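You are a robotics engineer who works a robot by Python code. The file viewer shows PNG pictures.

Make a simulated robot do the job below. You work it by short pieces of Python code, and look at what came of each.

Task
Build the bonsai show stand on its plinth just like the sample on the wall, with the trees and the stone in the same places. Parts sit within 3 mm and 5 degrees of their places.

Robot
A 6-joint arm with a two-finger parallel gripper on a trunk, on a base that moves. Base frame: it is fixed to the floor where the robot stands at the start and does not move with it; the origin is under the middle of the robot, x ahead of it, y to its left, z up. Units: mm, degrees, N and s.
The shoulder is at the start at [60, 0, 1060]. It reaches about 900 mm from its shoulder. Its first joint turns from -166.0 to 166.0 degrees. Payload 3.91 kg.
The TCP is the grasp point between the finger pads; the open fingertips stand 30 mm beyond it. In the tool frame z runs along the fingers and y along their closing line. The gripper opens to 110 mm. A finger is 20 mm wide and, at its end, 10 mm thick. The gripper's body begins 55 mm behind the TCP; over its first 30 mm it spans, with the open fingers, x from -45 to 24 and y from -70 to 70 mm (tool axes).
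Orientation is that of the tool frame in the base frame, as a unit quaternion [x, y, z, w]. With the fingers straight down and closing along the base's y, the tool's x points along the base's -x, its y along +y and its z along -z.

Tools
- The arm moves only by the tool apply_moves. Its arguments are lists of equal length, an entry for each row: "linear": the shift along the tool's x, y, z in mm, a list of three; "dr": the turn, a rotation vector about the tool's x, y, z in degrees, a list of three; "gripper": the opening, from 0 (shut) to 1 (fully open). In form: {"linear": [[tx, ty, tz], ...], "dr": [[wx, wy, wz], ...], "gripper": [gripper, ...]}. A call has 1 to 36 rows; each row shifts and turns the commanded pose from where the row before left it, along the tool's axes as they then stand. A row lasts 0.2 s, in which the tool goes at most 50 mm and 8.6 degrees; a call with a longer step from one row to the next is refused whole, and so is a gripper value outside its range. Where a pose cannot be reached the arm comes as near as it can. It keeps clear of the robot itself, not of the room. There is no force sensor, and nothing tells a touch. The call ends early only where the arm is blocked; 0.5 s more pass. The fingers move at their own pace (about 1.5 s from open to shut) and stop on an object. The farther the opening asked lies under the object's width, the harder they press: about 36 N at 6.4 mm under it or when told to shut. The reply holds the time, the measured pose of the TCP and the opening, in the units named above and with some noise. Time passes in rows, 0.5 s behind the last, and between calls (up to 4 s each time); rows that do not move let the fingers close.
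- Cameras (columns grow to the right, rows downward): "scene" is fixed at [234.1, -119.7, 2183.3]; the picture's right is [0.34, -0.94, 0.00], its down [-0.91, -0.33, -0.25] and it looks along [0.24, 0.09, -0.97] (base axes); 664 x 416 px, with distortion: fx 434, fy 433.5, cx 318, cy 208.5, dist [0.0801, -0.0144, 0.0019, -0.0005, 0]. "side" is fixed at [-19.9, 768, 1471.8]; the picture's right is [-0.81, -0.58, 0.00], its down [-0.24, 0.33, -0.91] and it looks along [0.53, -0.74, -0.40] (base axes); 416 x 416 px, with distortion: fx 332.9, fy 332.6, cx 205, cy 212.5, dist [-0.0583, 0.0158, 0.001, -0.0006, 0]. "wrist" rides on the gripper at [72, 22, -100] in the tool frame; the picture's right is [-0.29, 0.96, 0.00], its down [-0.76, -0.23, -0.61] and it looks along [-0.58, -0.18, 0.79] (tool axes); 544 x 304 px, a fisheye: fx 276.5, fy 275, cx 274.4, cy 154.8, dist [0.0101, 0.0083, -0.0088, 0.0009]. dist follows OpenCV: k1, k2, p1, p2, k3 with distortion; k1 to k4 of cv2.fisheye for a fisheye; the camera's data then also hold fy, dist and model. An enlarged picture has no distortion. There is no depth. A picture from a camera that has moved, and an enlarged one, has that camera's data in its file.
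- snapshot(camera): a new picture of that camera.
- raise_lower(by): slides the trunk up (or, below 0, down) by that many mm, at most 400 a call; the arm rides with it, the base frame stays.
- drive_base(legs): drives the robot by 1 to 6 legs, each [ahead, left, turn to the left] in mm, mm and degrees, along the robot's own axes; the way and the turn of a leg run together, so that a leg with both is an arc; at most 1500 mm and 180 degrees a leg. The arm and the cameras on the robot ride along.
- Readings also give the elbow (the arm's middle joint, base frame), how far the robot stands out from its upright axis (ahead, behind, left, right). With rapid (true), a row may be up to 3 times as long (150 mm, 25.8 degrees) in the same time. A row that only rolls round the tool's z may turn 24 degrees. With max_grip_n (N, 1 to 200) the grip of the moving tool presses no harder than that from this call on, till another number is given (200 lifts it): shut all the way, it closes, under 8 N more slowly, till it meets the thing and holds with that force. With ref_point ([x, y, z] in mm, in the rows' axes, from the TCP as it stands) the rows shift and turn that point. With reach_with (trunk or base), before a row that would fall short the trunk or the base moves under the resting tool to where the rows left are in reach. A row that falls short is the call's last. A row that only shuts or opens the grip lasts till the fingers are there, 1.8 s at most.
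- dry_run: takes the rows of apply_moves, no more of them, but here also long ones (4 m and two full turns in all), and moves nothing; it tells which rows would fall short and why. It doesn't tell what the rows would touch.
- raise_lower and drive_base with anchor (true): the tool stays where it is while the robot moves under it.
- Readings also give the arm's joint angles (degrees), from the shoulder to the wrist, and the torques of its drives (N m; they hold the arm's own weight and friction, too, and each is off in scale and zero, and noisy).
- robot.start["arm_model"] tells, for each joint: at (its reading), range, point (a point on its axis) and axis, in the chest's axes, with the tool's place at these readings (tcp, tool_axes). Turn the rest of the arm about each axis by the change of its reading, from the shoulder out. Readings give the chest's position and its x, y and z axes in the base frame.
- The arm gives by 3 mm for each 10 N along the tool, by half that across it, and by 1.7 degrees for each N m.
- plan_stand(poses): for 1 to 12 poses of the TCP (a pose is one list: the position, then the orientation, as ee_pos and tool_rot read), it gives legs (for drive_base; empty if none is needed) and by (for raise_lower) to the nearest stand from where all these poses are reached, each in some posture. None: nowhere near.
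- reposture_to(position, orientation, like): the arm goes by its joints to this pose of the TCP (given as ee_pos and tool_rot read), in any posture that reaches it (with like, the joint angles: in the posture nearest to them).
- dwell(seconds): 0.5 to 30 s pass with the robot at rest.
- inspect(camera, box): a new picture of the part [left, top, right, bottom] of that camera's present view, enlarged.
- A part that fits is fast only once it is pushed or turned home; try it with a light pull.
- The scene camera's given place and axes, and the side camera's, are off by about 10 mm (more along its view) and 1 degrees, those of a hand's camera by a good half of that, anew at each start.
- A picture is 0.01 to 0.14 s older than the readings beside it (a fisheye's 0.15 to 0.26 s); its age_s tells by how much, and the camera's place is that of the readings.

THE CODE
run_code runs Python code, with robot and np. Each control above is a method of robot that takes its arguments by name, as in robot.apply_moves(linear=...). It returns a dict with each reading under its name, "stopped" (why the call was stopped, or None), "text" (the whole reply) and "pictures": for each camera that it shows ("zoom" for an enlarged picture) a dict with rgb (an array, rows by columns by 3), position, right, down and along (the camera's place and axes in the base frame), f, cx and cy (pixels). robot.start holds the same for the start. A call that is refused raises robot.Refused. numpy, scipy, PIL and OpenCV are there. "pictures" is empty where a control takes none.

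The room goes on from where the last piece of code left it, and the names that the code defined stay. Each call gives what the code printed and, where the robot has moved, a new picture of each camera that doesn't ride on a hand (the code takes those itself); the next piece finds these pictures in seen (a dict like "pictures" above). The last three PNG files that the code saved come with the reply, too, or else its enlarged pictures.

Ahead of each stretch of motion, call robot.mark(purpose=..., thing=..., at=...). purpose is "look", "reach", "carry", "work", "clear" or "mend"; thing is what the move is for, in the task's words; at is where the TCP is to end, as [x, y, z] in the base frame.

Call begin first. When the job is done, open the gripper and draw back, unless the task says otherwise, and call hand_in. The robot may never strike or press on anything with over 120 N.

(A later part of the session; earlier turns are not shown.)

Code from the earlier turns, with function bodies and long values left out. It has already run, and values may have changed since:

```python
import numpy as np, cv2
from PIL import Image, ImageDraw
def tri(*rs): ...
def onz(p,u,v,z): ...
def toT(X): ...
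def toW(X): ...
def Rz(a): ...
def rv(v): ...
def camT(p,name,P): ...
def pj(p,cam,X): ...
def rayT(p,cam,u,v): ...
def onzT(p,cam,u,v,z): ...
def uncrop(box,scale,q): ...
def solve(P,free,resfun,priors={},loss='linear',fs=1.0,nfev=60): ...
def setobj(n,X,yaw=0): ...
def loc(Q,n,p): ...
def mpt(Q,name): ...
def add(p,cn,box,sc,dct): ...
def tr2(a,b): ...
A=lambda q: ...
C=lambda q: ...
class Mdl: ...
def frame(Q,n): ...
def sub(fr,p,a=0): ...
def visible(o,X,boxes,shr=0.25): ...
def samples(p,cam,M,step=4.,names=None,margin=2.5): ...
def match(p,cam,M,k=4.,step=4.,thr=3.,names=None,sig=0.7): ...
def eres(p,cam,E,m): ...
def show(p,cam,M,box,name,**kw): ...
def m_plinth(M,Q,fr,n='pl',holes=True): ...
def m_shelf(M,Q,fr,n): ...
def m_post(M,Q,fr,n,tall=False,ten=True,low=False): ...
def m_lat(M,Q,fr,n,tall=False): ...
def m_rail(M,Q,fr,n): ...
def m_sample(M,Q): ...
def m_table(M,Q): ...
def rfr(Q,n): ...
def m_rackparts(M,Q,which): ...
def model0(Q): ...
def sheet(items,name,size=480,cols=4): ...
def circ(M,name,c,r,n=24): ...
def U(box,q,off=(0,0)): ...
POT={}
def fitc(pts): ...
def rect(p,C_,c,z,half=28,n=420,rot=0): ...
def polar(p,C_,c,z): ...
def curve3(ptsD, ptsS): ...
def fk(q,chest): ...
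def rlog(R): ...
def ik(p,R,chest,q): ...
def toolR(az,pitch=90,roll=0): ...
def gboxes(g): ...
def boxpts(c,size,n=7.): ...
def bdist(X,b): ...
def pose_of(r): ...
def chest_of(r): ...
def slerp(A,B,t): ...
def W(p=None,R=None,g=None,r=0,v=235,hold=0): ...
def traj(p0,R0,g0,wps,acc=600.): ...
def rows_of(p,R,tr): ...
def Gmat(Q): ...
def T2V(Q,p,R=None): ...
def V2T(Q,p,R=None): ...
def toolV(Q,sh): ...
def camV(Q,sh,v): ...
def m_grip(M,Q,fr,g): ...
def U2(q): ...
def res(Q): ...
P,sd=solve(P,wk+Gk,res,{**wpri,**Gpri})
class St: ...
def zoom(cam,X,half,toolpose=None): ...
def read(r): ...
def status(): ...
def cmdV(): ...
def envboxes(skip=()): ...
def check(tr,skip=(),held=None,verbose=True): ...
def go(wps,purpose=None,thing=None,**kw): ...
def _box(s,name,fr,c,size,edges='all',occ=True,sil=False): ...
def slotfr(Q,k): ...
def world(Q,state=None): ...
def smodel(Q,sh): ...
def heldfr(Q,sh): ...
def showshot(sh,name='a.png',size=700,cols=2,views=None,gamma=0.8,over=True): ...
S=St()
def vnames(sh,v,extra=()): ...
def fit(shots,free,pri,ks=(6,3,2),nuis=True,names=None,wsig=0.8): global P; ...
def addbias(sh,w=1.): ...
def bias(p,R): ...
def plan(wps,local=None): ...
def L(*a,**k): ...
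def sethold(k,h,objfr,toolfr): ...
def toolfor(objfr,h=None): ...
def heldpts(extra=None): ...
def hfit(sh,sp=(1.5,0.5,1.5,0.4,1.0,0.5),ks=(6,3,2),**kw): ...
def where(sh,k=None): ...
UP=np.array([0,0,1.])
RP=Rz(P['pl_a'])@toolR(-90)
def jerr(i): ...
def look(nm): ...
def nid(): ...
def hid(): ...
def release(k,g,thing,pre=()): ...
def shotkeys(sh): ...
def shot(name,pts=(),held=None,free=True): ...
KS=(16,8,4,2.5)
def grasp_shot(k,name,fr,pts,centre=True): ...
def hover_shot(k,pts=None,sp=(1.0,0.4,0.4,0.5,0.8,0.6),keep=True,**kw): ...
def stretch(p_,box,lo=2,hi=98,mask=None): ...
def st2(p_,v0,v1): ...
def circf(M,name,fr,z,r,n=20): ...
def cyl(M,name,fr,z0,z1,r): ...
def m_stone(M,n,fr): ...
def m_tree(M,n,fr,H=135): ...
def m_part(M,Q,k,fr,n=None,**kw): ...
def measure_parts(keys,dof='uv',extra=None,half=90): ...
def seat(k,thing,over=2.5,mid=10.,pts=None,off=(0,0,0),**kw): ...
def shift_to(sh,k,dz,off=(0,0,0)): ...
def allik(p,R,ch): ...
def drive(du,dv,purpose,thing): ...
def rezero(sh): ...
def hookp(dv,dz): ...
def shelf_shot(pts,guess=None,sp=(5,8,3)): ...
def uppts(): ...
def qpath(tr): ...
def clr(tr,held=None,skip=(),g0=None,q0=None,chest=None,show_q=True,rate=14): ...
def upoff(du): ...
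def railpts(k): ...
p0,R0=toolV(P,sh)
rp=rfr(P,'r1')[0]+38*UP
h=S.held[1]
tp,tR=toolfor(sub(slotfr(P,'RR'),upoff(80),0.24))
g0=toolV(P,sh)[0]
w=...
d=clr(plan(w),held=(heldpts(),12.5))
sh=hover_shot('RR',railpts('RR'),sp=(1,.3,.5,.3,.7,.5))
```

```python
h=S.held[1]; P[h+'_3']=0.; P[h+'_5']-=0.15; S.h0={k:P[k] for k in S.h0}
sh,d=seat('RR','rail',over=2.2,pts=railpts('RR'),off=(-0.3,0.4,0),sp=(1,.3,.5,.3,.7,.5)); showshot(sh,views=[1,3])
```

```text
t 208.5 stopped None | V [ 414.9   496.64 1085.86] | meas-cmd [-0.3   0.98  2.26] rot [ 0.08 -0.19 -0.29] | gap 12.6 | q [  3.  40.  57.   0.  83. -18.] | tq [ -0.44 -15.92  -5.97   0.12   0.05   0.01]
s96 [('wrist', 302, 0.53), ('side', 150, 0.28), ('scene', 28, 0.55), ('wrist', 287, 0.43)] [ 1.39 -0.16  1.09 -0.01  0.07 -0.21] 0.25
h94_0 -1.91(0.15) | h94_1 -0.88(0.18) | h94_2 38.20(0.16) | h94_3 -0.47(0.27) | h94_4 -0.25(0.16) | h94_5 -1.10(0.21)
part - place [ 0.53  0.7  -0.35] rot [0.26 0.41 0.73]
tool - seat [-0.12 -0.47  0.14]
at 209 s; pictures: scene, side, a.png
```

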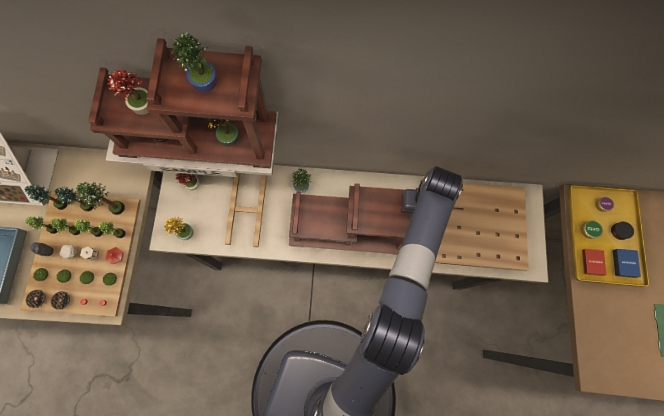

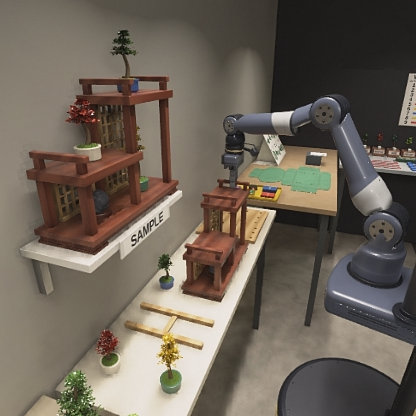

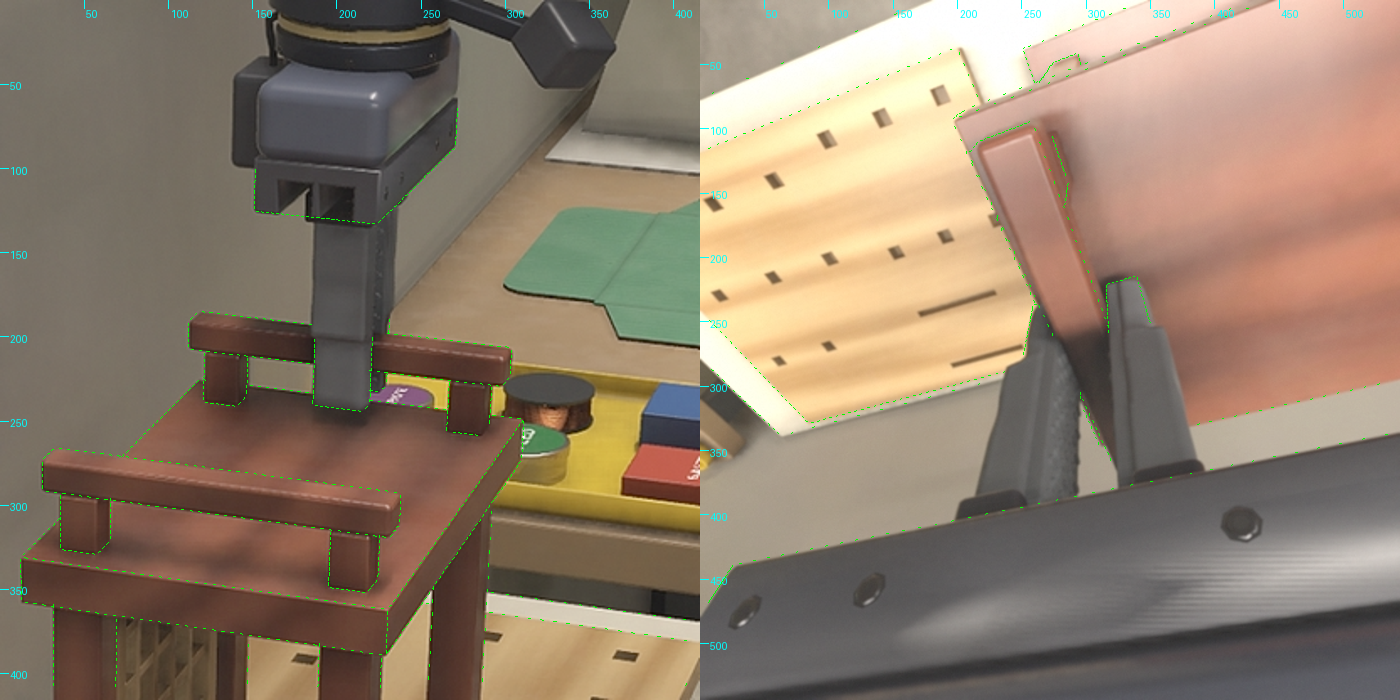

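```python
print(POT); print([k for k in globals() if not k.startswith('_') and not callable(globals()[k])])
print({k:round(float(P[k]),2) for k in P if k.startswith('sa') or k.startswith('sm') or k.startswith('pl')})
```

```text
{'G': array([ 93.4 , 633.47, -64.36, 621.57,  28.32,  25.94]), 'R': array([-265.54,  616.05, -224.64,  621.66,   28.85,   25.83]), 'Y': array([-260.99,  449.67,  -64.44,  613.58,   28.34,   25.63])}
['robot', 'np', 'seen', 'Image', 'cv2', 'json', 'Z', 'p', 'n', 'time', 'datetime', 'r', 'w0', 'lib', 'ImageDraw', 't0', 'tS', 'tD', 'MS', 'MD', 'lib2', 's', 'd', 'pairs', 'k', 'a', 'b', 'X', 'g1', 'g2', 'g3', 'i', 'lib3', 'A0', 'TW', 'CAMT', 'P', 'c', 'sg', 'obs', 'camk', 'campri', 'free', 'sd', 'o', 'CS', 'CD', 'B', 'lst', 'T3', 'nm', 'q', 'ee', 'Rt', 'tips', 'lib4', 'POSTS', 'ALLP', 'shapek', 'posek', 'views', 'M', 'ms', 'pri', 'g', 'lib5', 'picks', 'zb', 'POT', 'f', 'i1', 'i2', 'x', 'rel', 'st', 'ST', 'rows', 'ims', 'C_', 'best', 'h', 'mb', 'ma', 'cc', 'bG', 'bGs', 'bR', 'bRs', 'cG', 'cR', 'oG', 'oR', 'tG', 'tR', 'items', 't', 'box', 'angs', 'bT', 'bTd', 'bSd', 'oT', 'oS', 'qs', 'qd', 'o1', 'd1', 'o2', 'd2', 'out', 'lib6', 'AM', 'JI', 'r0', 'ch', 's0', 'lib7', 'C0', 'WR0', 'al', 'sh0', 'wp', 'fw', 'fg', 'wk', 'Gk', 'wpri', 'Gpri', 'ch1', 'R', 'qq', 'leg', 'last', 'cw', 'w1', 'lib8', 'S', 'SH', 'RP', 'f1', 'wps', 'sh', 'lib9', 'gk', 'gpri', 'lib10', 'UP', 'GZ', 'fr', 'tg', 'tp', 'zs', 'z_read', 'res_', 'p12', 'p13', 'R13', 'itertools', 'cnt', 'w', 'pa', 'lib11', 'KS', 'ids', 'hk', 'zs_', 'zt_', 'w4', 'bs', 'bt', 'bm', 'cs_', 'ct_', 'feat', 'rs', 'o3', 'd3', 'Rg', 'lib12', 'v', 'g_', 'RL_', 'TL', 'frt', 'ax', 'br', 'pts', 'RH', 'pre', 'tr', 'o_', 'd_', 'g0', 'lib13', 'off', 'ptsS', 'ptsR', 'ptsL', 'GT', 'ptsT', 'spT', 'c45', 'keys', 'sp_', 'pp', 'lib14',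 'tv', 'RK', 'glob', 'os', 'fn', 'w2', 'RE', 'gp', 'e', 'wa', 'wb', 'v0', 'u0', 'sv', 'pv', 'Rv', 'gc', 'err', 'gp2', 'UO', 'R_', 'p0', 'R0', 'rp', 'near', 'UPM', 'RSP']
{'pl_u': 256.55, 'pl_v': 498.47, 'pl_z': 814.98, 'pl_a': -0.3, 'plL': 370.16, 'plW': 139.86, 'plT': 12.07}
at 209 s; pictures: none, as the robot has not moved
```

```python
smp=[k for k in P if k.endswith('_z')]; print({k:round(float(P[k]),1) for k in smp})
tz=P['tab_z']
sz={'Y':None}
zpl=[P[k] for k in P if k in('sp_z','spl_z','sam_z','S_z')]
O=Image.new('RGB',(416*3,416*4))
zs0=1195.
for j,(n,dz) in enumerate([('Y',0),('R',117),('G',234)]):
    for i,(cam,X) in enumerate([('side',[*POT[n][2:4],zs0+dz+62]),('side',[*POT[n][:2],tz+65]),('scene',[*POT[n][2:4],zs0+dz+62]),('scene',[*POT[n][:2],tz+65])]):
        z=zoom(cam,np.array(X),80); im=Image.fromarray((255*(z['rgb']/255.)**0.75).astype(np.uint8))
        if cam=='scene': im=im.crop((124,0,540,416))
        O.paste(im,(416*j,416*i))
O.save('a.png')
```

```text
{'pl_z': 815.0, 'shF_z': 818.1, 'shB_z': 818.0, 'S_z': 1195.2, 'rack_z': 800.9, 'tab_z': 784.7, 'G_z': 5.4}
at 209 s; pictures: a.png
```

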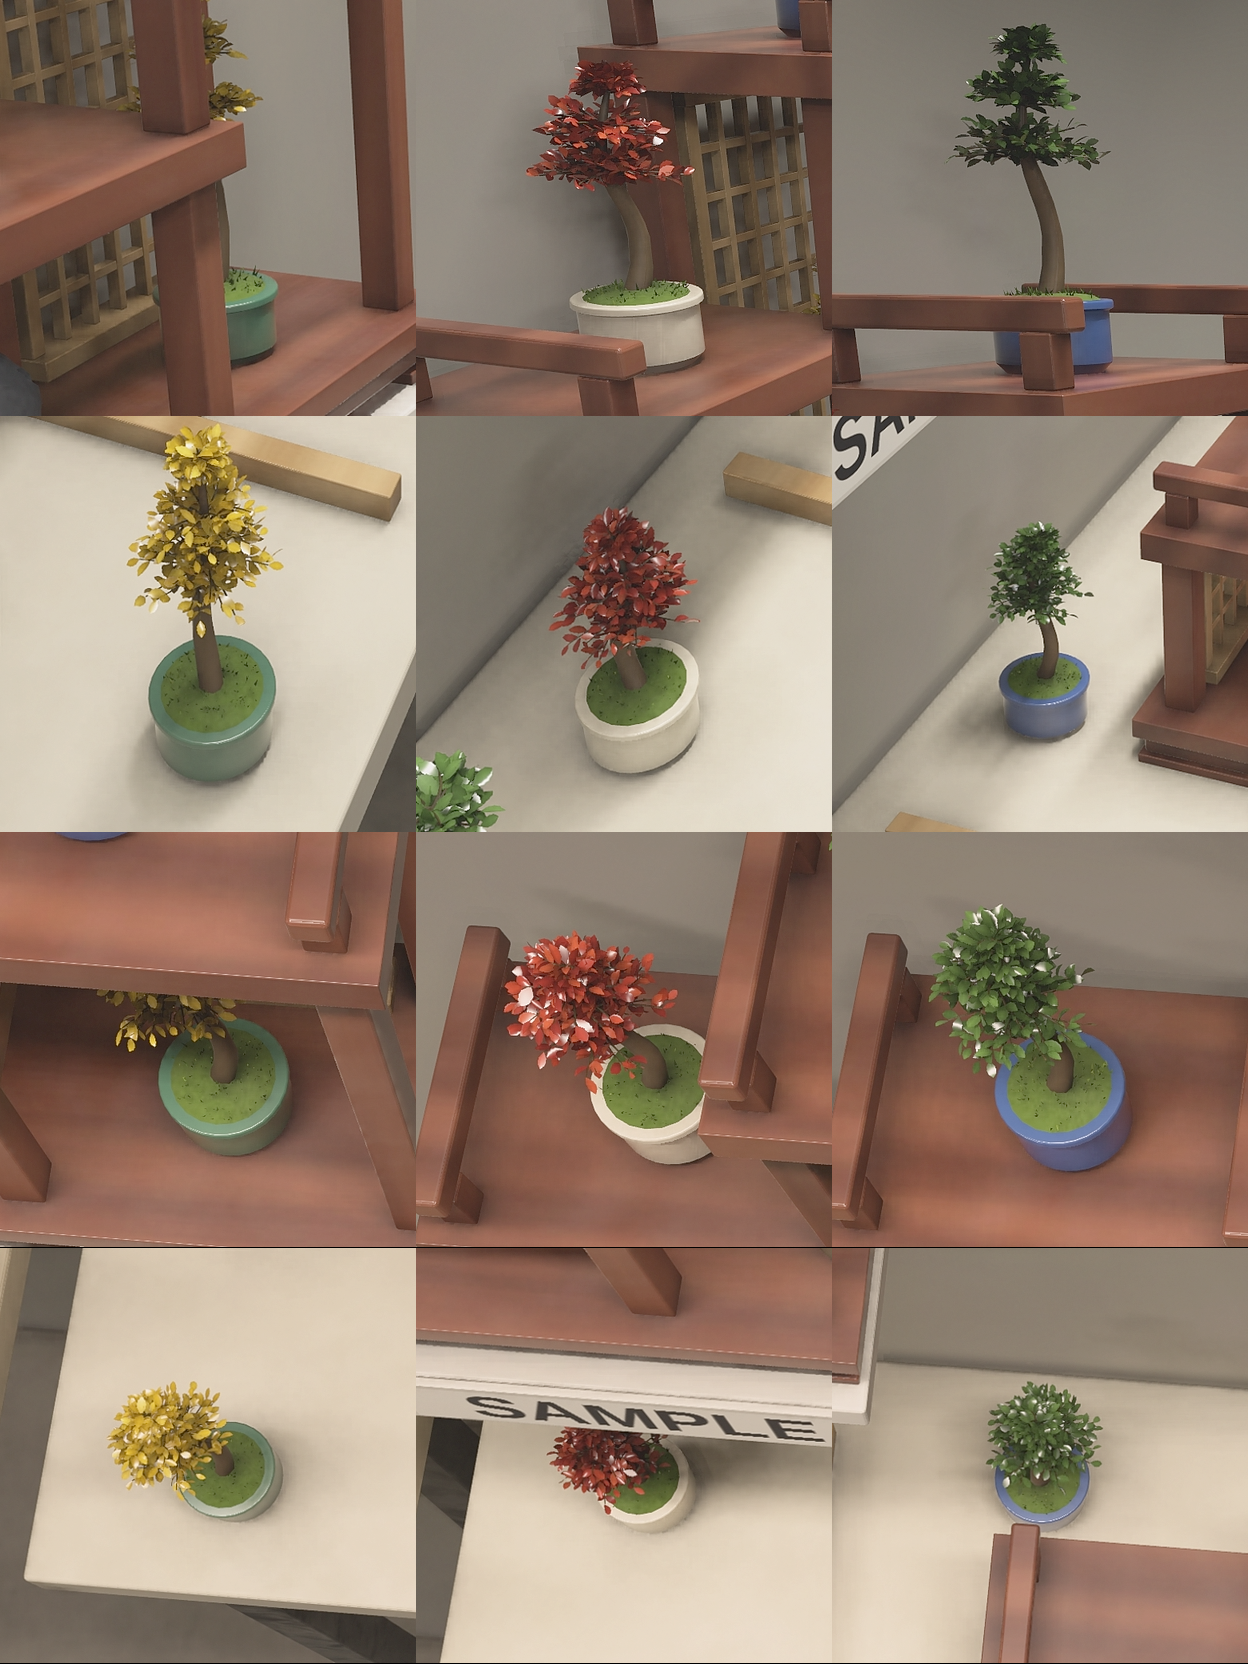

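```python
print(S.last['text'])
_,_,a,b,c=fk(S.q,S.chest); print('shoulder',a,'links',np.linalg.norm(b-a),np.linalg.norm(c-b),np.linalg.norm(fk(S.q,S.chest)[0]-c),'chest',S.chest[0],rlog(S.chest[1]))
def floorpt(px,py,z=0):
    p=robot.start['pictures']['scene']; o,R=camT(p,'scene',P)
    x=cv2.undistortPoints(np.array([[[px,py]]],float),np.array([[p['f'],0,p['cx']],[0,p['fy'],p['cy']],[0,0,1]]),np.array(p['dist']))[0,0]
    d=R@np.r_[x,1]; return o+d*(z-o[2])/d[2]
print('left foot end',floorpt(191,313,20),floorpt(130,308,20),'table leg',floorpt(220,268,0),'left table corner',floorpt(121,324,785))
PITCH=27; CH=21.; DEP=15.
def potpose(base,az,pitch=PITCH):
    R=toolR(az,pitch); return np.array(base,float)+[0,0,CH]-(30-DEP)*R[:,2],R
AZ={'G':(17,113),'R':(163,83),'Y':(149,95)}
for us in(240,100,30,-40):
    ch=(S.chest[0]+[us-a[0],0,0],S.chest[1]); print('shoulder u',us)
    for n in 'GRY':
        for base,az in(([*POT[n][:2],tz],AZ[n][0]),(slotfr(P,n)[0],AZ[n][1])):
            print('  ',n,az,[q.round(0) for q in allik(*V2T(P,*potpose(base,az)),ch)])
```

```text
clock: 208.5
ee_pos: [589.3, -268.0, 1080.5]
tool_rot: [-0.131, 0.991, 0.001, 0.0]
finger_gap: 12.6
joint angles: [3.2, 40.2, 0.0, 56.8, 0.1, 83.0, -18.3]
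joint torques: [-0.44, -15.92, -0.04, -5.97, 0.12, 0.05, 0.01]
elbow: [258.2, -248.8, 1356.9]
joints allow a turn about the tool's z of: [190.0, -150.0]
trunk travel left (down, up): [-500.0, 90.0]
robot x, y, heading: [-13.8, -236.3, -0.2]
stands out: [649.0, 296.0, 296.0, 296.0]
chest position: [-10.9, -235.6, 1059.9]
chest axes: [[1.0, -0.0016, -0.0007], [0.0016, 1.0, -0.0003], [0.0007, 0.0003, 1.0]]
shoulder [ 240.02  -16.99 1060.06] links 365.1776401627128 337.27788038852526 205.00005866257948 chest [ 223.73  -74.64 1059.9 ] [-0.04  0.02 74.11]
left foot end [-421.22  207.95   20.  ] [-708.24  213.27   20.  ] table leg [-319.32  430.14    0.  ] left table corner [-409.35  160.32  785.  ]
shoulder u 240
   G 17 [array([-45., 101.,   5., -61.,  93., -70.]), array([-45., 101.,   5., 119., -93., 110.])]
   G 113 [array([  12.,   26.,  103.,  -90.,  -44., -120.]), array([ 12.,  26., 103.,  90.,  44.,  60.])]
   R 163 [array([ -45.,   93.,   23., -102.,  -39.,  -98.]), array([-45.,  93.,  23.,  78.,  39.,  82.])]
   R 83 [array([ -31.,   39.,  114., -148.,   39.,  -15.]), array([-31.,  39., 114.,  32., -39., 165.])]
   Y 149 [array([ -58.,   72.,   75.,  -28.,  -33., -164.]), array([-58.,  72.,  75., 152.,  33.,  16.])]
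   Y 95 [array([  5.,  60., 110., 152.,  54.,   5.])]
shoulder u 100
   G 17 [array([-34.,  86.,  38., -67.,  76., -58.]), array([-34.,  86.,  38., 113., -76., 122.])]
   G 113 [array([  28.,   36.,   86., -103.,  -57., -113.]), array([28., 36., 86., 77., 57., 67.])]
   R 163 [array([ -33.,   83.,   46.,  -93.,  -48., -119.]), array([-33.,  83.,  46.,  87.,  48.,  61.])]
   R 83 []
   Y 149 [array([ -43.,   68.,   92.,  -39.,  -47., -166.]), array([-43.,  68.,  92., 141.,  47.,  14.])]
   Y 95 [array([  24.,   62.,   96.,  -55.,  -49., -161.]), array([ 24.,  62.,  96., 125.,  49.,  19.])]
shoulder u 30
   G 17 [array([-27.,  84.,  44., -71.,  70., -57.]), array([-27.,  84.,  44., 109., -70., 123.])]
   G 113 [array([  33.,   43.,   75., -108.,  -63., -109.]), array([33., 43., 75., 72., 63., 71.])]
   R 163 [array([ -26.,   81.,   51.,  -94.,  -52., -124.]), array([-26.,  81.,  51.,  86.,  52.,  56.])]
   R 83 [array([   6.,   40.,  112.,  -22.,  -36., -169.]), array([  6.,  40., 112., 158.,  36.,  11.])]
   Y 149 [array([ -34.,   67.,   98.,  -48.,  -52., -167.]), array([-34.,  67.,  98., 132.,  52.,  13.])]
   Y 95 [array([  31.,   65.,   87.,  -68.,  -49., -150.]), array([ 31.,  65.,  87., 112.,  49.,  30.])]
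shoulder u -40
   G 17 [array([-21.,  82.,  48., -75.,  64., -56.]), array([-21.,  82.,  48., 105., -64., 124.])]
   G 113 [array([  38.,   51.,   61., -112.,  -69., -104.]), array([38., 51., 61., 68., 69., 76.])]
   R 163 [array([ -19.,   80.,   54.,  -98.,  -57., -126.]), array([-19.,  80.,  54.,  82.,  57.,  54.])]
   R 83 [array([  16.,   42.,  106.,  -39.,  -36., -158.]), array([ 16.,  42., 106., 141.,  36.,  22.])]
   Y 149 [array([ -24.,   66.,  101.,  -57.,  -55., -168.]), array([-24.,  66., 101., 123.,  55.,  12.])]
   Y 95 [array([  36.,   69.,   75.,  -80.,  -49., -139.]), array([ 36.,  69.,  75., 100.,  49.,  41.])]
at 209 s; pictures: none, as the robot has not moved
```

```python
PITCH=35
AZ={'G':(9,105),'R':(163,83),'Y':(149,95)}
def potpose(base,az,pitch=35):
    R=toolR(az,pitch); return np.array(base,float)+[0,0,CH]-(30-DEP)*R[:,2],R
for us in(-20,-50,-80):
    ch=(S.chest[0]+[us-a[0],0,0],S.chest[1]); print('shoulder u',us)
    for n in 'GRY':
        for base,az in(([*POT[n][:2],tz],AZ[n][0]),(slotfr(P,n)[0],AZ[n][1])):
            print('  ',n,az,[q.round(0) for q in allik(*V2T(P,*potpose(base,az)),ch) if q[3]<0])
# dry run of a crossing from here (joint-space path, turned into rows)
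q0=S.q.copy(); qa=np.array([-10,25,110,-90,50,-80.]); qb=np.array([5,25,105,-92,-50,-100.])
Q=[q0+(qa-q0)*t for t in np.linspace(0,1,19)[1:]]+[qa+(qb-qa)*t for t in np.linspace(0,1,15)[1:]]
p0,R0=fk(q0,S.chest)[:2]
tr=[(fk(q,S.chest)[0]-p0+S.cp,fk(q,S.chest)[1]@R0.T@S.cR,36) for q in Q]
r=robot.dry_run(**rows_of(S.cp,S.cR,tr)); print(r['text']); print([k for k in r])
```

```text
shoulder u -20
   G 9 [array([-21.,  83.,  40., -61.,  70., -64.])]
   G 105 [array([  34.,   43.,   69., -118.,  -58.,  -96.])]
   R 163 [array([ -23.,   77.,   53., -106.,  -51., -117.])]
   R 83 [array([  12.,   39.,  105.,  -46.,  -24., -149.])]
   Y 149 [array([ -29.,   62.,  100.,  -58.,  -44., -162.])]
   Y 95 [array([  33.,   65.,   78.,  -87.,  -42., -132.])]
shoulder u -50
   G 9 [array([-19.,  83.,  40., -62.,  67., -64.])]
   G 105 [array([  36.,   47.,   63., -120.,  -60.,  -94.])]
   R 163 [array([ -20.,   77.,   54., -107.,  -53., -119.])]
   R 83 [array([  16.,   40.,  102.,  -55.,  -25., -142.])]
   Y 149 [array([ -24.,   62.,  101.,  -62.,  -46., -162.])]
   Y 95 [array([  35.,   67.,   72.,  -92.,  -43., -127.])]
shoulder u -80
   G 9 [array([-16.,  83.,  41., -63.,  65., -65.])]
   G 105 [array([  38.,   51.,   56., -121.,  -64.,  -92.])]
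   R 163 [array([ -17.,   77.,   55., -109.,  -55., -120.])]
   R 83 [array([  19.,   42.,   99.,  -64.,  -26., -136.])]
   Y 149 [array([ -19.,   62.,  102.,  -67.,  -47., -162.])]
   Y 95 [array([  37.,   69.,   66.,  -97.,  -45., -122.])]
would fall short: row 26, 27, 28, 29, 30, 31, 32 (row 26: the arm can't take that pose from this posture; short by 15.0 mm and 6.0 degrees; another posture of the arm reaches the last pose; with reach_with the robot looks for a place from which the rows are in reach)
['stopped', 'text', 'would fall short', 'pictures']
at 209 s; pictures: scene, side
```

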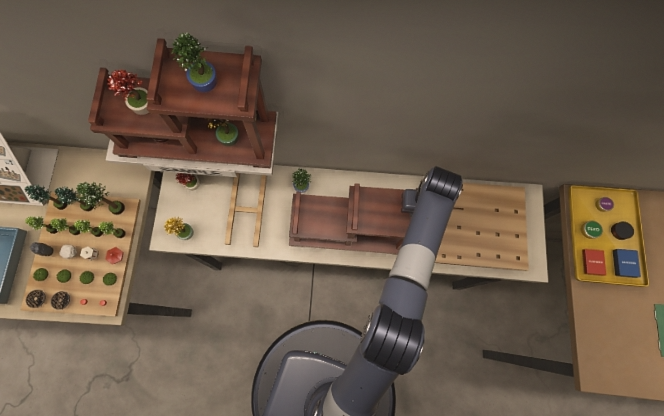

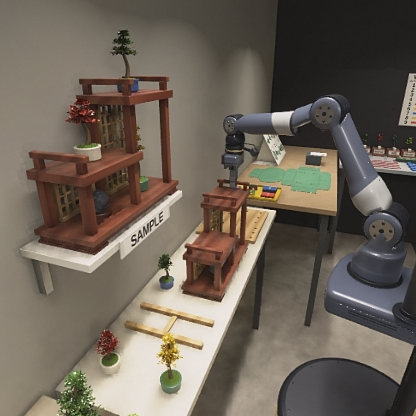

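```python
def test(n,off=0,j5=-90):
    qa=np.array([-10,25,110,j5,50,-80.]); qb=np.array([5,25,105,j5,-50,-100.])
    Q=[q0+(qa-q0)*t for t in np.linspace(0,1,11)[1:]]+[qa+(qb-qa)*t for t in np.linspace(0,1,n+1)[1:]]
    tr=[]
    for q in Q:
        p,R,_,_,c=fk(q,S.chest); R2=R@rv([0,off,0]); p=c+R2@R.T@(p-c)
        tr.append((p-p0+S.cp,R2@R0.T@S.cR,36))
    r=robot.dry_run(**rows_of(S.cp,S.cR,tr)); print(n,off,j5,r['text'][:170])
for n,off in[(13,0),(13,1),(13,-1),(13,.5),(13,-.5),(7,0),(5,0),(25,0),(14,1),(14,-1)]: test(n,off)
test(13,0,-60)
```

```text
13 0 -90 would fall short: row 17 (row 17: the arm can't take that pose from this posture; short by 9.0 mm and 4.0 degrees; another posture of the arm reaches the last pose; with 
13 1 -90 would fall short: row 17, 18, 19, 20, 21, 22, 23 (row 17: the arm can't take that pose from this posture; short by 13.0 mm and 5.0 degrees; another posture of the arm rea
13 -1 -90 every row is in reach
13 0.5 -90 would fall short: row 17, 18, 19, 20, 21, 22, 23 (row 17: the arm can't take that pose from this posture; short by 12.0 mm and 5.0 degrees; another posture of the arm rea
13 -0.5 -90 every row is in reach
7 0 -90 every row is in reach
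5 0 -90 would fall short: row 13, 14, 15 (row 13: the arm can't take that pose from this posture; short by 25.0 mm and 10.0 degrees; another posture of the arm reaches the last p
25 0 -90 would fall short: row 23, 24, 25, 26, 27 (row 23: the arm can't take that pose from this posture; short by 6.0 mm and 2.0 degrees; another posture of the arm reaches the 
14 1 -90 would fall short: row 17, 18, 19, 20, 21, 22, 23, 24 (row 17: the arm can't take that pose from this posture; short by 4.0 mm and 2.0 degrees; another posture of the arm 
14 -1 -90 every row is in reach
13 0 -60 would fall short: row 17 (row 17: the arm can't take that pose from this posture; short by 12.0 mm and 4.0 degrees; another posture of the arm reaches the last pose; with
at 209 s; pictures: scene, side
```

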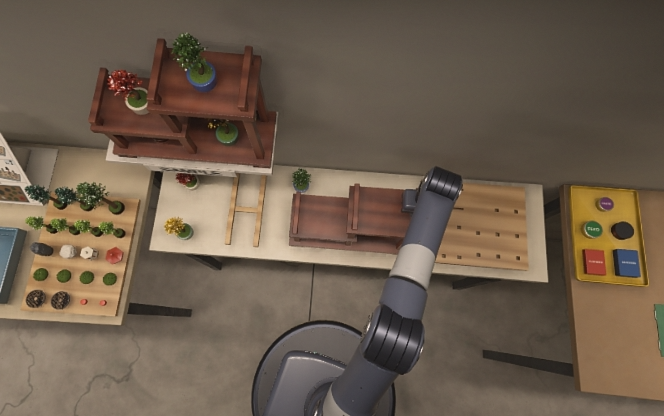

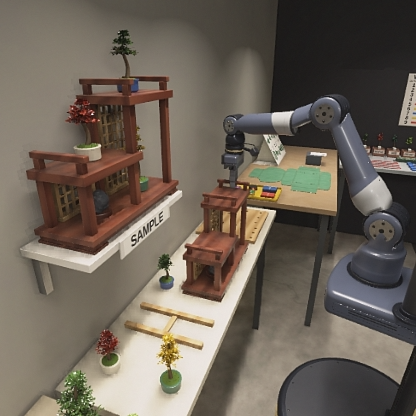

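```python
DU=-290.
gpG,RG=potpose([*POT['G'][:2],tz],9); print(gpG)
p0,R0=toolV(P,sh)
Rm=slerp(RP,RG,0.22); pm=np.array([405,425,1122.])
w1=[L(p0+[0,0,44],g=36,v=150,r=20),W(pm,Rm,g=72)]
S.built.append('RR'); d=clr(plan(w1),g0=36)
# after the drive (simulated)
sv=(S.cp,S.cR,S.g,S.chest,S.q,S.meas,S.bt)
tr=plan(w1); qm,_=ik(tr[-1][0],tr[-1][1],S.chest,S.q)
S.cp,S.cR,S.g,S.chest,S.q=tr[-1][0]+[DU,0,0],tr[-1][1],72,(S.chest[0]+[DU,0,0],S.chest[1]),qm; S.meas=(S.cp,S.cR); S.bt=[]
def wG(): return [W([25,425,1010],slerp(RP,RG,0.55),g=72,r=60),W([-12,520,915],slerp(RP,RG,0.88),r=55),W(gpG-85*RG[:,2]+[0,-12,0],RG,r=28),W(gpG-45*RG[:,2],RG,v=120,hold=3)]
d=clr(plan(wG()+[W(gpG)]),g0=72)
S.cp,S.cR,S.g,S.chest,S.q,S.meas,S.bt=sv; S.built.remove('RR')
O=Image.new('RGB',(1248,416))
for j,X in enumerate([[0,690,1100],[-320,690,1100],[-60,660,800]]): O.paste(Image.fromarray((255*(zoom('side',np.array(X,float),130)['rgb']/255.)**0.7).astype(np.uint8)),(416*j,0))
O.save('a.png')
```

```text
[ 81.26 631.55 814.28]
0 [ 415.  495. 1100.] [  4.  40.  56.   0.  85. -19.]  (10.0, '@RR', 'tip') (20.7, '@up', 'tip')
1 [ 414.  491. 1127.] [  3.  38.  53.  -0.  89. -20.]  (23.0, '@RR', 'tip') (40.5, '@RRg', 'tip')
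2 [ 411.  470. 1127.] [  2.  36.  58.  -4.  89. -24.]  (26.9, '@RR', 'tip') (37.7, '@RRg', 'tip')
3 [ 408.  448. 1124.] [  1.  33.  63.  -8.  87. -29.]  (26.7, '@RR', 'tip') (35.2, '@RRg', 'tip')
4 [ 405.  431. 1122.] [ -0.  30.  67. -12.  86. -32.]  (23.7, '@RR', 'tip') (31.9, '@RRg', 'tip')
5 [ 404.  424. 1121.] [ -1.  29.  69. -13.  86. -33.]  (22.5, '@RR', 'tip') (30.8, '@RRg', 'tip')
0 [ 107.  423. 1113.] [ -2.  29.  70. -15.  85. -34.]  (42.8, 'sample', 'wrist') (90.9, '@up', 'tip')
1 [  91.  423. 1093.] [ -5.  30.  73. -18.  82. -34.]  (26.6, 'sample', 'wrist') (96.2, 'sign', 'box')
2 [  73.  424. 1070.] [ -9.  31.  77. -22.  80. -35.]  (22.0, 'sample', 'wrist') (65.0, 'sign', 'box')
3 [  54.  424. 1046.] [-13.  33.  80. -26.  77. -35.]  (20.5, 'sample', 'wrist') (44.4, 'sign', 'box')
4 [  37.  427. 1023.] [-17.  36.  81. -30.  76. -35.]  (19.6, 'sample', 'wrist') (24.6, 'sign', 'wrist')
5 [  23.  437. 1002.] [-20.  39.  81. -34.  75. -36.]  (13.7, 'sign', 'wrist') (14.8, 'sample', 'wrist')
6 [ 14. 454. 981.] [-23.  44.  79. -38.  74. -38.]  (0.6, 'sign', 'wrist') (5.6, 'sample', 'wrist')
7 [  6. 474. 961.] [-25.  48.  76. -42.  74. -40.]  (-3.9, 'sign', 'wrist') (7.6, 'sample', 'wrist')
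8 [ -2. 494. 941.] [-26.  53.  73. -46.  74. -43.]  (-2.6, 'sign', 'wrist') (8.0, 'sample', 'wrist')
9 [ -7. 518. 920.] [-27.  58.  69. -51.  73. -47.]  (6.4, 'sign', 'wrist') (29.7, 'sample', 'wrist')
10 [ -3. 553. 896.] [-27.  65.  62. -55.  73. -52.]  (23.3, 'sign', 'fore') (40.2, 'treeGcrown', 'tip')
11 [  7. 589. 874.] [-26.  71.  54. -58.  72. -58.]  (29.5, 'sign', 'fore') (32.4, 'treeGcrown', 'tip')
12 [ 20. 609. 859.] [-25.  75.  48. -59.  72. -61.]  (21.4, 'treeGcrown', 'tip') (32.9, 'pl', 'tip')
13 [ 35. 620. 847.] [-23.  78.  45. -60.  71. -63.]  (15.7, 'pl', 'tip') (15.8, 'treeGcrown', 'tip')
14 [ 45. 626. 840.] [-22.  79.  43. -60.  70. -64.]  (14.0, 'pl', 'tip') (15.7, 'treeGcrown', 'tip')
15 [ 45. 626. 840.] [-22.  79.  43. -60.  70. -64.]  (14.0, 'pl', 'tip') (15.7, 'treeGcrown', 'tip')
16 [ 45. 626. 840.] [-22.  79.  43. -60.  70. -64.]  (14.0, 'pl', 'tip') (15.7, 'treeGcrown', 'tip')
17 [ 45. 626. 840.] [-22.  79.  43. -60.  70. -64.]  (14.0, 'pl', 'tip') (15.7, 'treeGcrown', 'tip')
18 [ 55. 627. 833.] [-21.  80.  43. -61.  69. -64.]  (14.0, 'pl', 'tip') (14.3, 'treeGpot', 'tip')
19 [ 73. 630. 820.] [-19.  82.  41. -62.  68. -64.]  (9.0, 'pl', 'fin') (10.0, 'tab', 'tip')
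20 [ 81. 632. 814.] [-19.  83.  40. -62.  67. -64.]  (4.2, 'tab', 'tip') (9.1, 'pl', 'fin')
at 209 s; pictures: a.png
```

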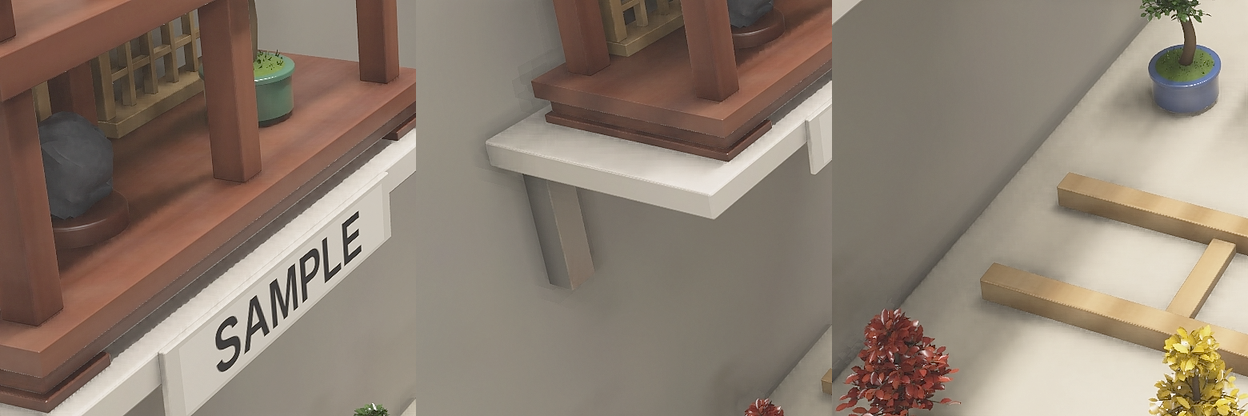

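```python
print(rlog(toolR(45,90,135).T@RP))
Rm=toolR(50,80,118); pm=np.array([400,440,1125.])
w1=[L(p0+[0,0,44],g=36,v=150,r=20),W(pm,Rm,g=66)]
S.built.append('RR'); d=clr(plan(w1),g0=36)
sv=(S.cp,S.cR,S.g,S.chest,S.q,S.meas,S.bt)
tr=plan(w1); qm,_=ik(tr[-1][0],tr[-1][1],S.chest,S.q)
S.cp,S.cR,S.g,S.chest,S.q=tr[-1][0]+[DU,0,0],tr[-1][1],66,(S.chest[0]+[DU,0,0],S.chest[1]),qm; S.meas=(S.cp,S.cR); S.bt=[]
def wG(): return [W([12,455,1015],toolR(42,55,58),g=66,r=60),W([-14,535,912],toolR(22,39,12),r=55),W(gpG-85*RG[:,2]+[0,-10,0],RG,r=28),W(gpG-45*RG[:,2],RG,v=120,hold=3)]
d=clr(plan(wG()+[W(gpG)]),g0=66)
S.cp,S.cR,S.g,S.chest,S.q,S.meas,S.bt=sv; S.built.remove('RR')
```

```text
[-0.   0.   0.3]
0 [ 415.  495. 1100.] [  4.  40.  56.   0.  85. -19.]  (10.0, '@RR', 'tip') (20.9, '@up', 'tip')
1 [ 414.  492. 1127.] [  3.  38.  54.  -0.  88. -20.]  (23.0, '@RR', 'tip') (41.3, '@RRg', 'tip')
2 [ 409.  476. 1128.] [  3.  33.  60.  -1.  83. -26.]  (26.1, '@RR', 'tip') (38.7, '@RRg', 'tip')
3 [ 404.  458. 1126.] [  3.  29.  68.  -3.  77. -32.]  (23.1, '@RR', 'tip') (34.2, '@RRg', 'tip')
4 [ 400.  444. 1125.] [  2.  25.  73.  -4.  73. -37.]  (20.8, '@RR', 'tip') (31.8, '@RRg', 'tip')
5 [ 399.  439. 1124.] [  2.  24.  75.  -4.  71. -39.]  (20.2, '@RR', 'tip') (31.2, '@RRg', 'tip')
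0 [ 104.  439. 1119.] [  1.  24.  77.  -5.  70. -40.]  (71.5, 'sample', 'box') (99.6, '@up', 'tip')
1 [  93.  441. 1106.] [ -2.  24.  80.  -9.  66. -42.]  (62.2, 'sample', 'box') (105.9, '@up', 'tip')
2 [  79.  443. 1091.] [ -5.  23.  83. -13.  61. -43.]  (56.7, 'sample', 'box') (93.0, '@RL', 'tip')
3 [  66.  445. 1076.] [ -8.  23.  87. -18.  56. -44.]  (59.1, 'sample', 'box') (80.6, '@RL', 'tip')
4 [  53.  448. 1061.] [-11.  24.  90. -23.  52. -44.]  (56.7, 'sample', 'rail') (70.4, '@RL', 'tip')
5 [  40.  450. 1047.] [-13.  24.  93. -29.  48. -44.]  (60.6, 'sample', 'rail') (63.4, '@RL', 'tip')
6 [  27.  452. 1032.] [-16.  25.  96. -36.  44. -42.]  (60.5, '@RL', 'tip') (67.3, 'sample', 'rail')
7 [  15.  459. 1014.] [-19.  28.  97. -43.  42. -40.]  (59.7, 'sign', 'rail') (60.0, '@RL', 'tip')
8 [  7. 472. 994.] [-22.  33.  95. -50.  43. -38.]  (56.1, '@lo', 'tip') (59.6, 'sign', 'rail')
9 [  1. 488. 972.] [-24.  39.  92. -55.  47. -38.]  (51.6, '@lo', 'tip') (58.3, 'sign', 'rail')
10 [ -4. 505. 951.] [-26.  45.  87. -59.  51. -40.]  (48.9, 'sign', 'fore') (51.7, '@lo', 'tip')
11 [ -9. 522. 929.] [-27.  51.  82. -62.  55. -42.]  (40.7, 'sign', 'wrist') (53.4, '@lo', 'tip')
12 [ -7. 552. 902.] [-27.  59.  73. -63.  61. -48.]  (30.3, 'sign', 'wrist') (52.8, 'treeGcrown', 'tip')
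13 [  5. 588. 878.] [-26.  69.  59. -61.  67. -56.]  (31.5, 'sign', 'fore') (37.4, 'treeGcrown', 'tip')
14 [ 18. 610. 861.] [-25.  75.  49. -60.  71. -61.]  (22.7, 'treeGcrown', 'tip') (33.9, 'sign', 'fore')
15 [ 34. 621. 848.] [-23.  78.  45. -60.  71. -63.]  (15.4, 'treeGcrown', 'tip') (18.6, 'pl', 'tip')
16 [ 45. 626. 840.] [-22.  79.  43. -60.  70. -64.]  (14.1, 'treeGcrown', 'tip') (17.0, 'pl', 'tip')
17 [ 45. 626. 840.] [-22.  79.  43. -60.  70. -64.]  (14.1, 'treeGcrown', 'tip') (17.0, 'pl', 'tip')
18 [ 45. 626. 840.] [-22.  79.  43. -60.  70. -64.]  (14.1, 'treeGcrown', 'tip') (17.0, 'pl', 'tip')
19 [ 45. 626. 840.] [-22.  79.  43. -60.  70. -64.]  (14.1, 'treeGcrown', 'tip') (17.0, 'pl', 'tip')
20 [ 55. 627. 833.] [-21.  80.  43. -61.  69. -64.]  (11.7, 'treeGpot', 'tip') (14.1, 'treeGcrown', 'fin')
21 [ 73. 630. 820.] [-19.  82.  41. -62.  68. -64.]  (8.4, 'treeGpot', 'tip') (10.0, 'tab', 'tip')
22 [ 81. 632. 814.] [-19.  83.  40. -62.  67. -64.]  (4.2, 'tab', 'tip') (8.2, 'treeGpot', 'tip')
at 209 s; pictures: none, as the robot has not moved
```

```python
release('RR',36,'rail')
go(w1,'clear','rail')
drive(DU,0,'reach','green tree')
tv=T2V(P,S.meas[0])
sh=shot(nid(),[('side',tv+[0,0,30],100),('scene',tv+[0,0,40],90),('wrist',tv+[0,0,-150],200)]); sh['guess']=None
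fit([sh],[],{},ks=(40,24)+KS); showshot(sh)
```

```text
t 209.3 stopped None | V [ 414.2   496.73 1083.66] | meas-cmd [-1.    1.08  0.06] rot [-0.   -0.16 -0.25] | gap 35.9 | q [  3.  40.  57.   0.  83. -18.] | tq [  0.17 -18.92  -7.83  -0.01  -0.02   0.  ]
t 211.0 stopped None | V [ 398.88  440.08 1124.  ] | meas-cmd [ 0.09  1.2  -0.06] rot [ 0.14  0.29 -0.32] | gap 65.7 | q [  2.  24.  75.  -4.  71. -39.] | tq [ -0.23 -13.44  -8.33  -0.12  -0.13   0.07]
clock: 213.2
ee_pos: [450.3, 9.4, 1118.4]
tool_rot: [-0.317, 0.944, -0.061, 0.065]
finger_gap: 65.7
joint angles: [2.1, 24.2, 0.0, 75.2, -4.0, 71.2, -38.6]
joint torques: [-0.21, -13.69, -0.12, -8.0, -0.18, -0.15, 0.06]
elbow: [88.2, 35.9, 1402.9]
trunk travel left (down, up): [-500.0, 90.0]
robot x, y, heading: [-89.6, 43.7, -0.7]
stands out: [585.0, 296.0, 296.0, 296.0]
chest position: [-91.2, 43.3, 1059.7]
chest axes: [[1.0, -0.0054, -0.0006], [0.0054, 1.0, -0.0005], [0.0006, 0.0005, 1.0]]
t 213.2 stopped None | V [ 110.33  437.48 1123.88] | meas-cmd [0. 0. 0.] rot [ 0.07  0.03 -0.18] | gap 65.7 | q [  2.  24.  75.  -4.  71. -39.] | tq [ -0.21 -13.69  -8.    -0.18  -0.15   0.06]
s97 [('wrist', 489, 0.45), ('side', 62, 0.46), ('scene', 34, 0.28), ('wrist', 492, 0.34)] [ 2.63 -1.16  0.18  0.3   0.1   0.07] 0.04
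at 213 s; pictures: scene, side, a.png
```

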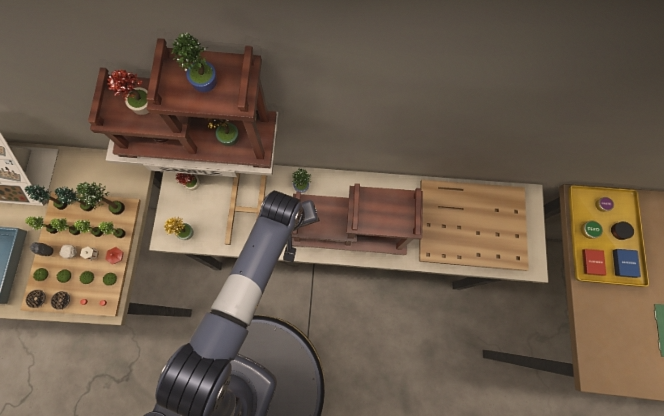

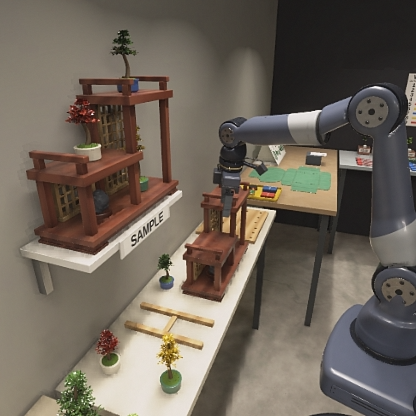

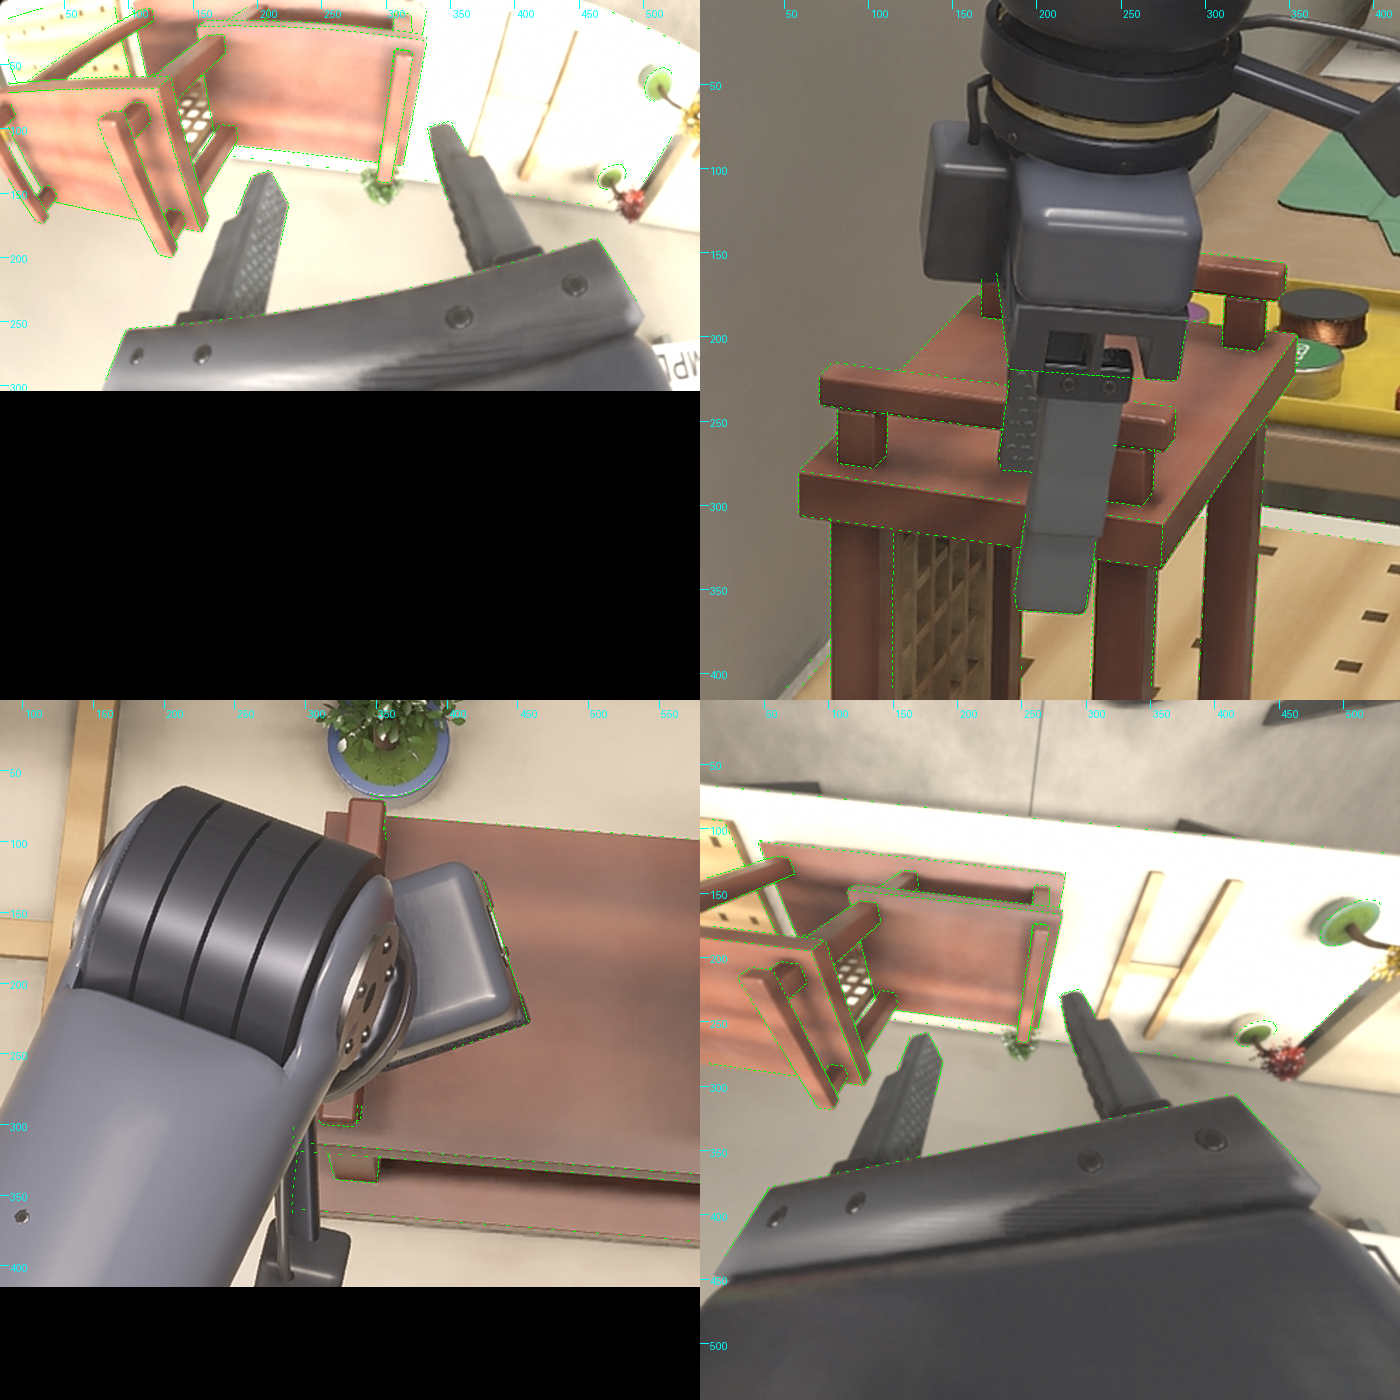

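```python
rezero(sh)
measure_parts(['RM','RR'],half=110)
def wG(): return [W([10,452,1012],toolR(42,55,58),g=66,r=60),W([-14,525,902],toolR(22,39,12),r=55),W(gpG-82*RG[:,2]+[0,-10,-4],RG,r=28),W(gpG-45*RG[:,2],RG,v=120,hold=3)]
d=clr(plan(wG()),g0=66); assert min(d)>12
t=robot.dry_run(**rows_of(S.cp,S.cR,plan(wG()+[W(gpG)])))['text']; print(t); assert 'every row' in t
go(wG(),'reach','green tree')
cG_=np.array([*POT['G'][:2],tz+20])
sh=shot(nid(),[('side',cG_+[-20,0,20],80),('scene',cG_+[-20,0,0],80),('wrist',cG_,70)]); fit([sh],[],{},ks=(24,)+KS); addbias(sh)
print('off',toolV(P,sh)[0]-(gpG-45*RG[:,2]),rlog(toolV(P,sh)[1]@RG.T))
showshot(sh)
```

```text
bias [0. 0. 0.] [ 0.1  -0.27 -0.29] actual V [ 112.96  436.32 1124.06]
RM [-0.4   0.06  0.1   0.14] sd [0.06 0.07 0.07 0.08]
RR [-0.32  0.2   0.14  0.15] sd [0.06 0.07 0.1  0.07]
0 [ 108.  437. 1118.] [  1.  24.  76.  -5.  70. -40.]  (74.9, 'sample', 'box') (96.0, '@up', 'tip')
1 [  96.  439. 1106.] [ -1.  24.  80.  -8.  66. -42.]  (65.7, 'sample', 'box') (102.6, '@up', 'tip')
2 [  82.  441. 1090.] [ -4.  23.  83. -13.  61. -44.]  (59.0, 'sample', 'box') (92.2, '@RL', 'tip')
3 [  68.  443. 1075.] [ -7.  23.  87. -17.  56. -44.]  (61.4, 'sample', 'box') (79.6, '@RL', 'tip')
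4 [  54.  445. 1060.] [-10.  24.  90. -23.  52. -45.]  (59.5, 'sample', 'rail') (69.5, '@RL', 'tip')
5 [  41.  447. 1045.] [-13.  24.  93. -28.  47. -44.]  (62.9, '@RL', 'tip') (63.5, 'sample', 'rail')
6 [  27.  450. 1030.] [-16.  25.  96. -35.  43. -42.]  (60.7, '@RL', 'tip') (67.8, '@RLg', 'tip')
7 [  14.  455. 1012.] [-19.  28.  98. -43.  41. -40.]  (61.0, '@RL', 'tip') (63.8, 'sign', 'rail')
8 [  6. 466. 991.] [-22.  32.  96. -50.  42. -38.]  (56.3, '@lo', 'tip') (62.6, '@RL', 'tip')
9 [  0. 481. 968.] [-24.  38.  93. -55.  46. -37.]  (52.4, '@lo', 'tip') (63.6, '@RLg', 'tip')
10 [ -5. 496. 945.] [-26.  44.  89. -59.  50. -38.]  (52.3, '@lo', 'tip') (58.8, 'sign', 'fore')
11 [ -9. 512. 922.] [-27.  50.  85. -63.  54. -40.]  (52.9, 'sign', 'wrist') (55.4, '@lo', 'tip')
12 [ -7. 542. 895.] [-28.  59.  75. -64.  59. -46.]  (38.7, 'sign', 'wrist') (55.6, 'treeGcrown', 'tip')
13 [  4. 580. 874.] [-26.  68.  61. -61.  65. -54.]  (37.9, 'sign', 'fore') (38.2, 'treeGcrown', 'tip')
14 [ 18. 607. 858.] [-25.  74.  50. -60.  70. -61.]  (23.5, 'treeGcrown', 'tip') (32.7, 'pl', 'tip')
15 [ 34. 620. 846.] [-23.  78.  45. -60.  70. -63.]  (16.9, 'treeGcrown', 'tip') (18.0, 'pl', 'tip')
16 [ 45. 626. 840.] [-22.  79.  43. -60.  70. -64.]  (14.0, 'treeGcrown', 'tip') (17.0, 'pl', 'tip')
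17 [ 45. 626. 840.] [-22.  79.  43. -60.  70. -64.]  (14.0, 'treeGcrown', 'tip') (17.0, 'pl', 'tip')
18 [ 45. 626. 840.] [-22.  79.  43. -60.  70. -64.]  (14.0, 'treeGcrown', 'tip') (17.0, 'pl', 'tip')
19 [ 45. 626. 840.] [-22.  79.  43. -60.  70. -64.]  (14.0, 'treeGcrown', 'tip') (17.0, 'pl', 'tip')
every row is in reach
t 217.3 stopped None | V [ 42.07 626.91 838.81] | meas-cmd [-2.79  1.13 -1.28] rot [ 0.25 -0.15 -0.26] | gap 65.7 | q [-22.  79.  43. -60.  70. -64.] | tq [ -0.27 -25.36  -6.56  -0.97   0.33   0.05]
s98 [('wrist', 170, 0.41), ('side', 13, 0.41), ('scene', 78, 0.27), ('wrist', 145, 0.75)] [ 2.52 -1.76  0.69 -0.09 -0.04  0.12] 0.02

bias [-0.28 -0.64 -0.59] [ 0.29 -0.11 -0.41] actual V [ 44.58 625.15 839.5 ]
off [-0.27 -0.64 -0.59] [ 0.19  0.16 -0.12]
at 217 s; pictures: scene, side, a.png
```

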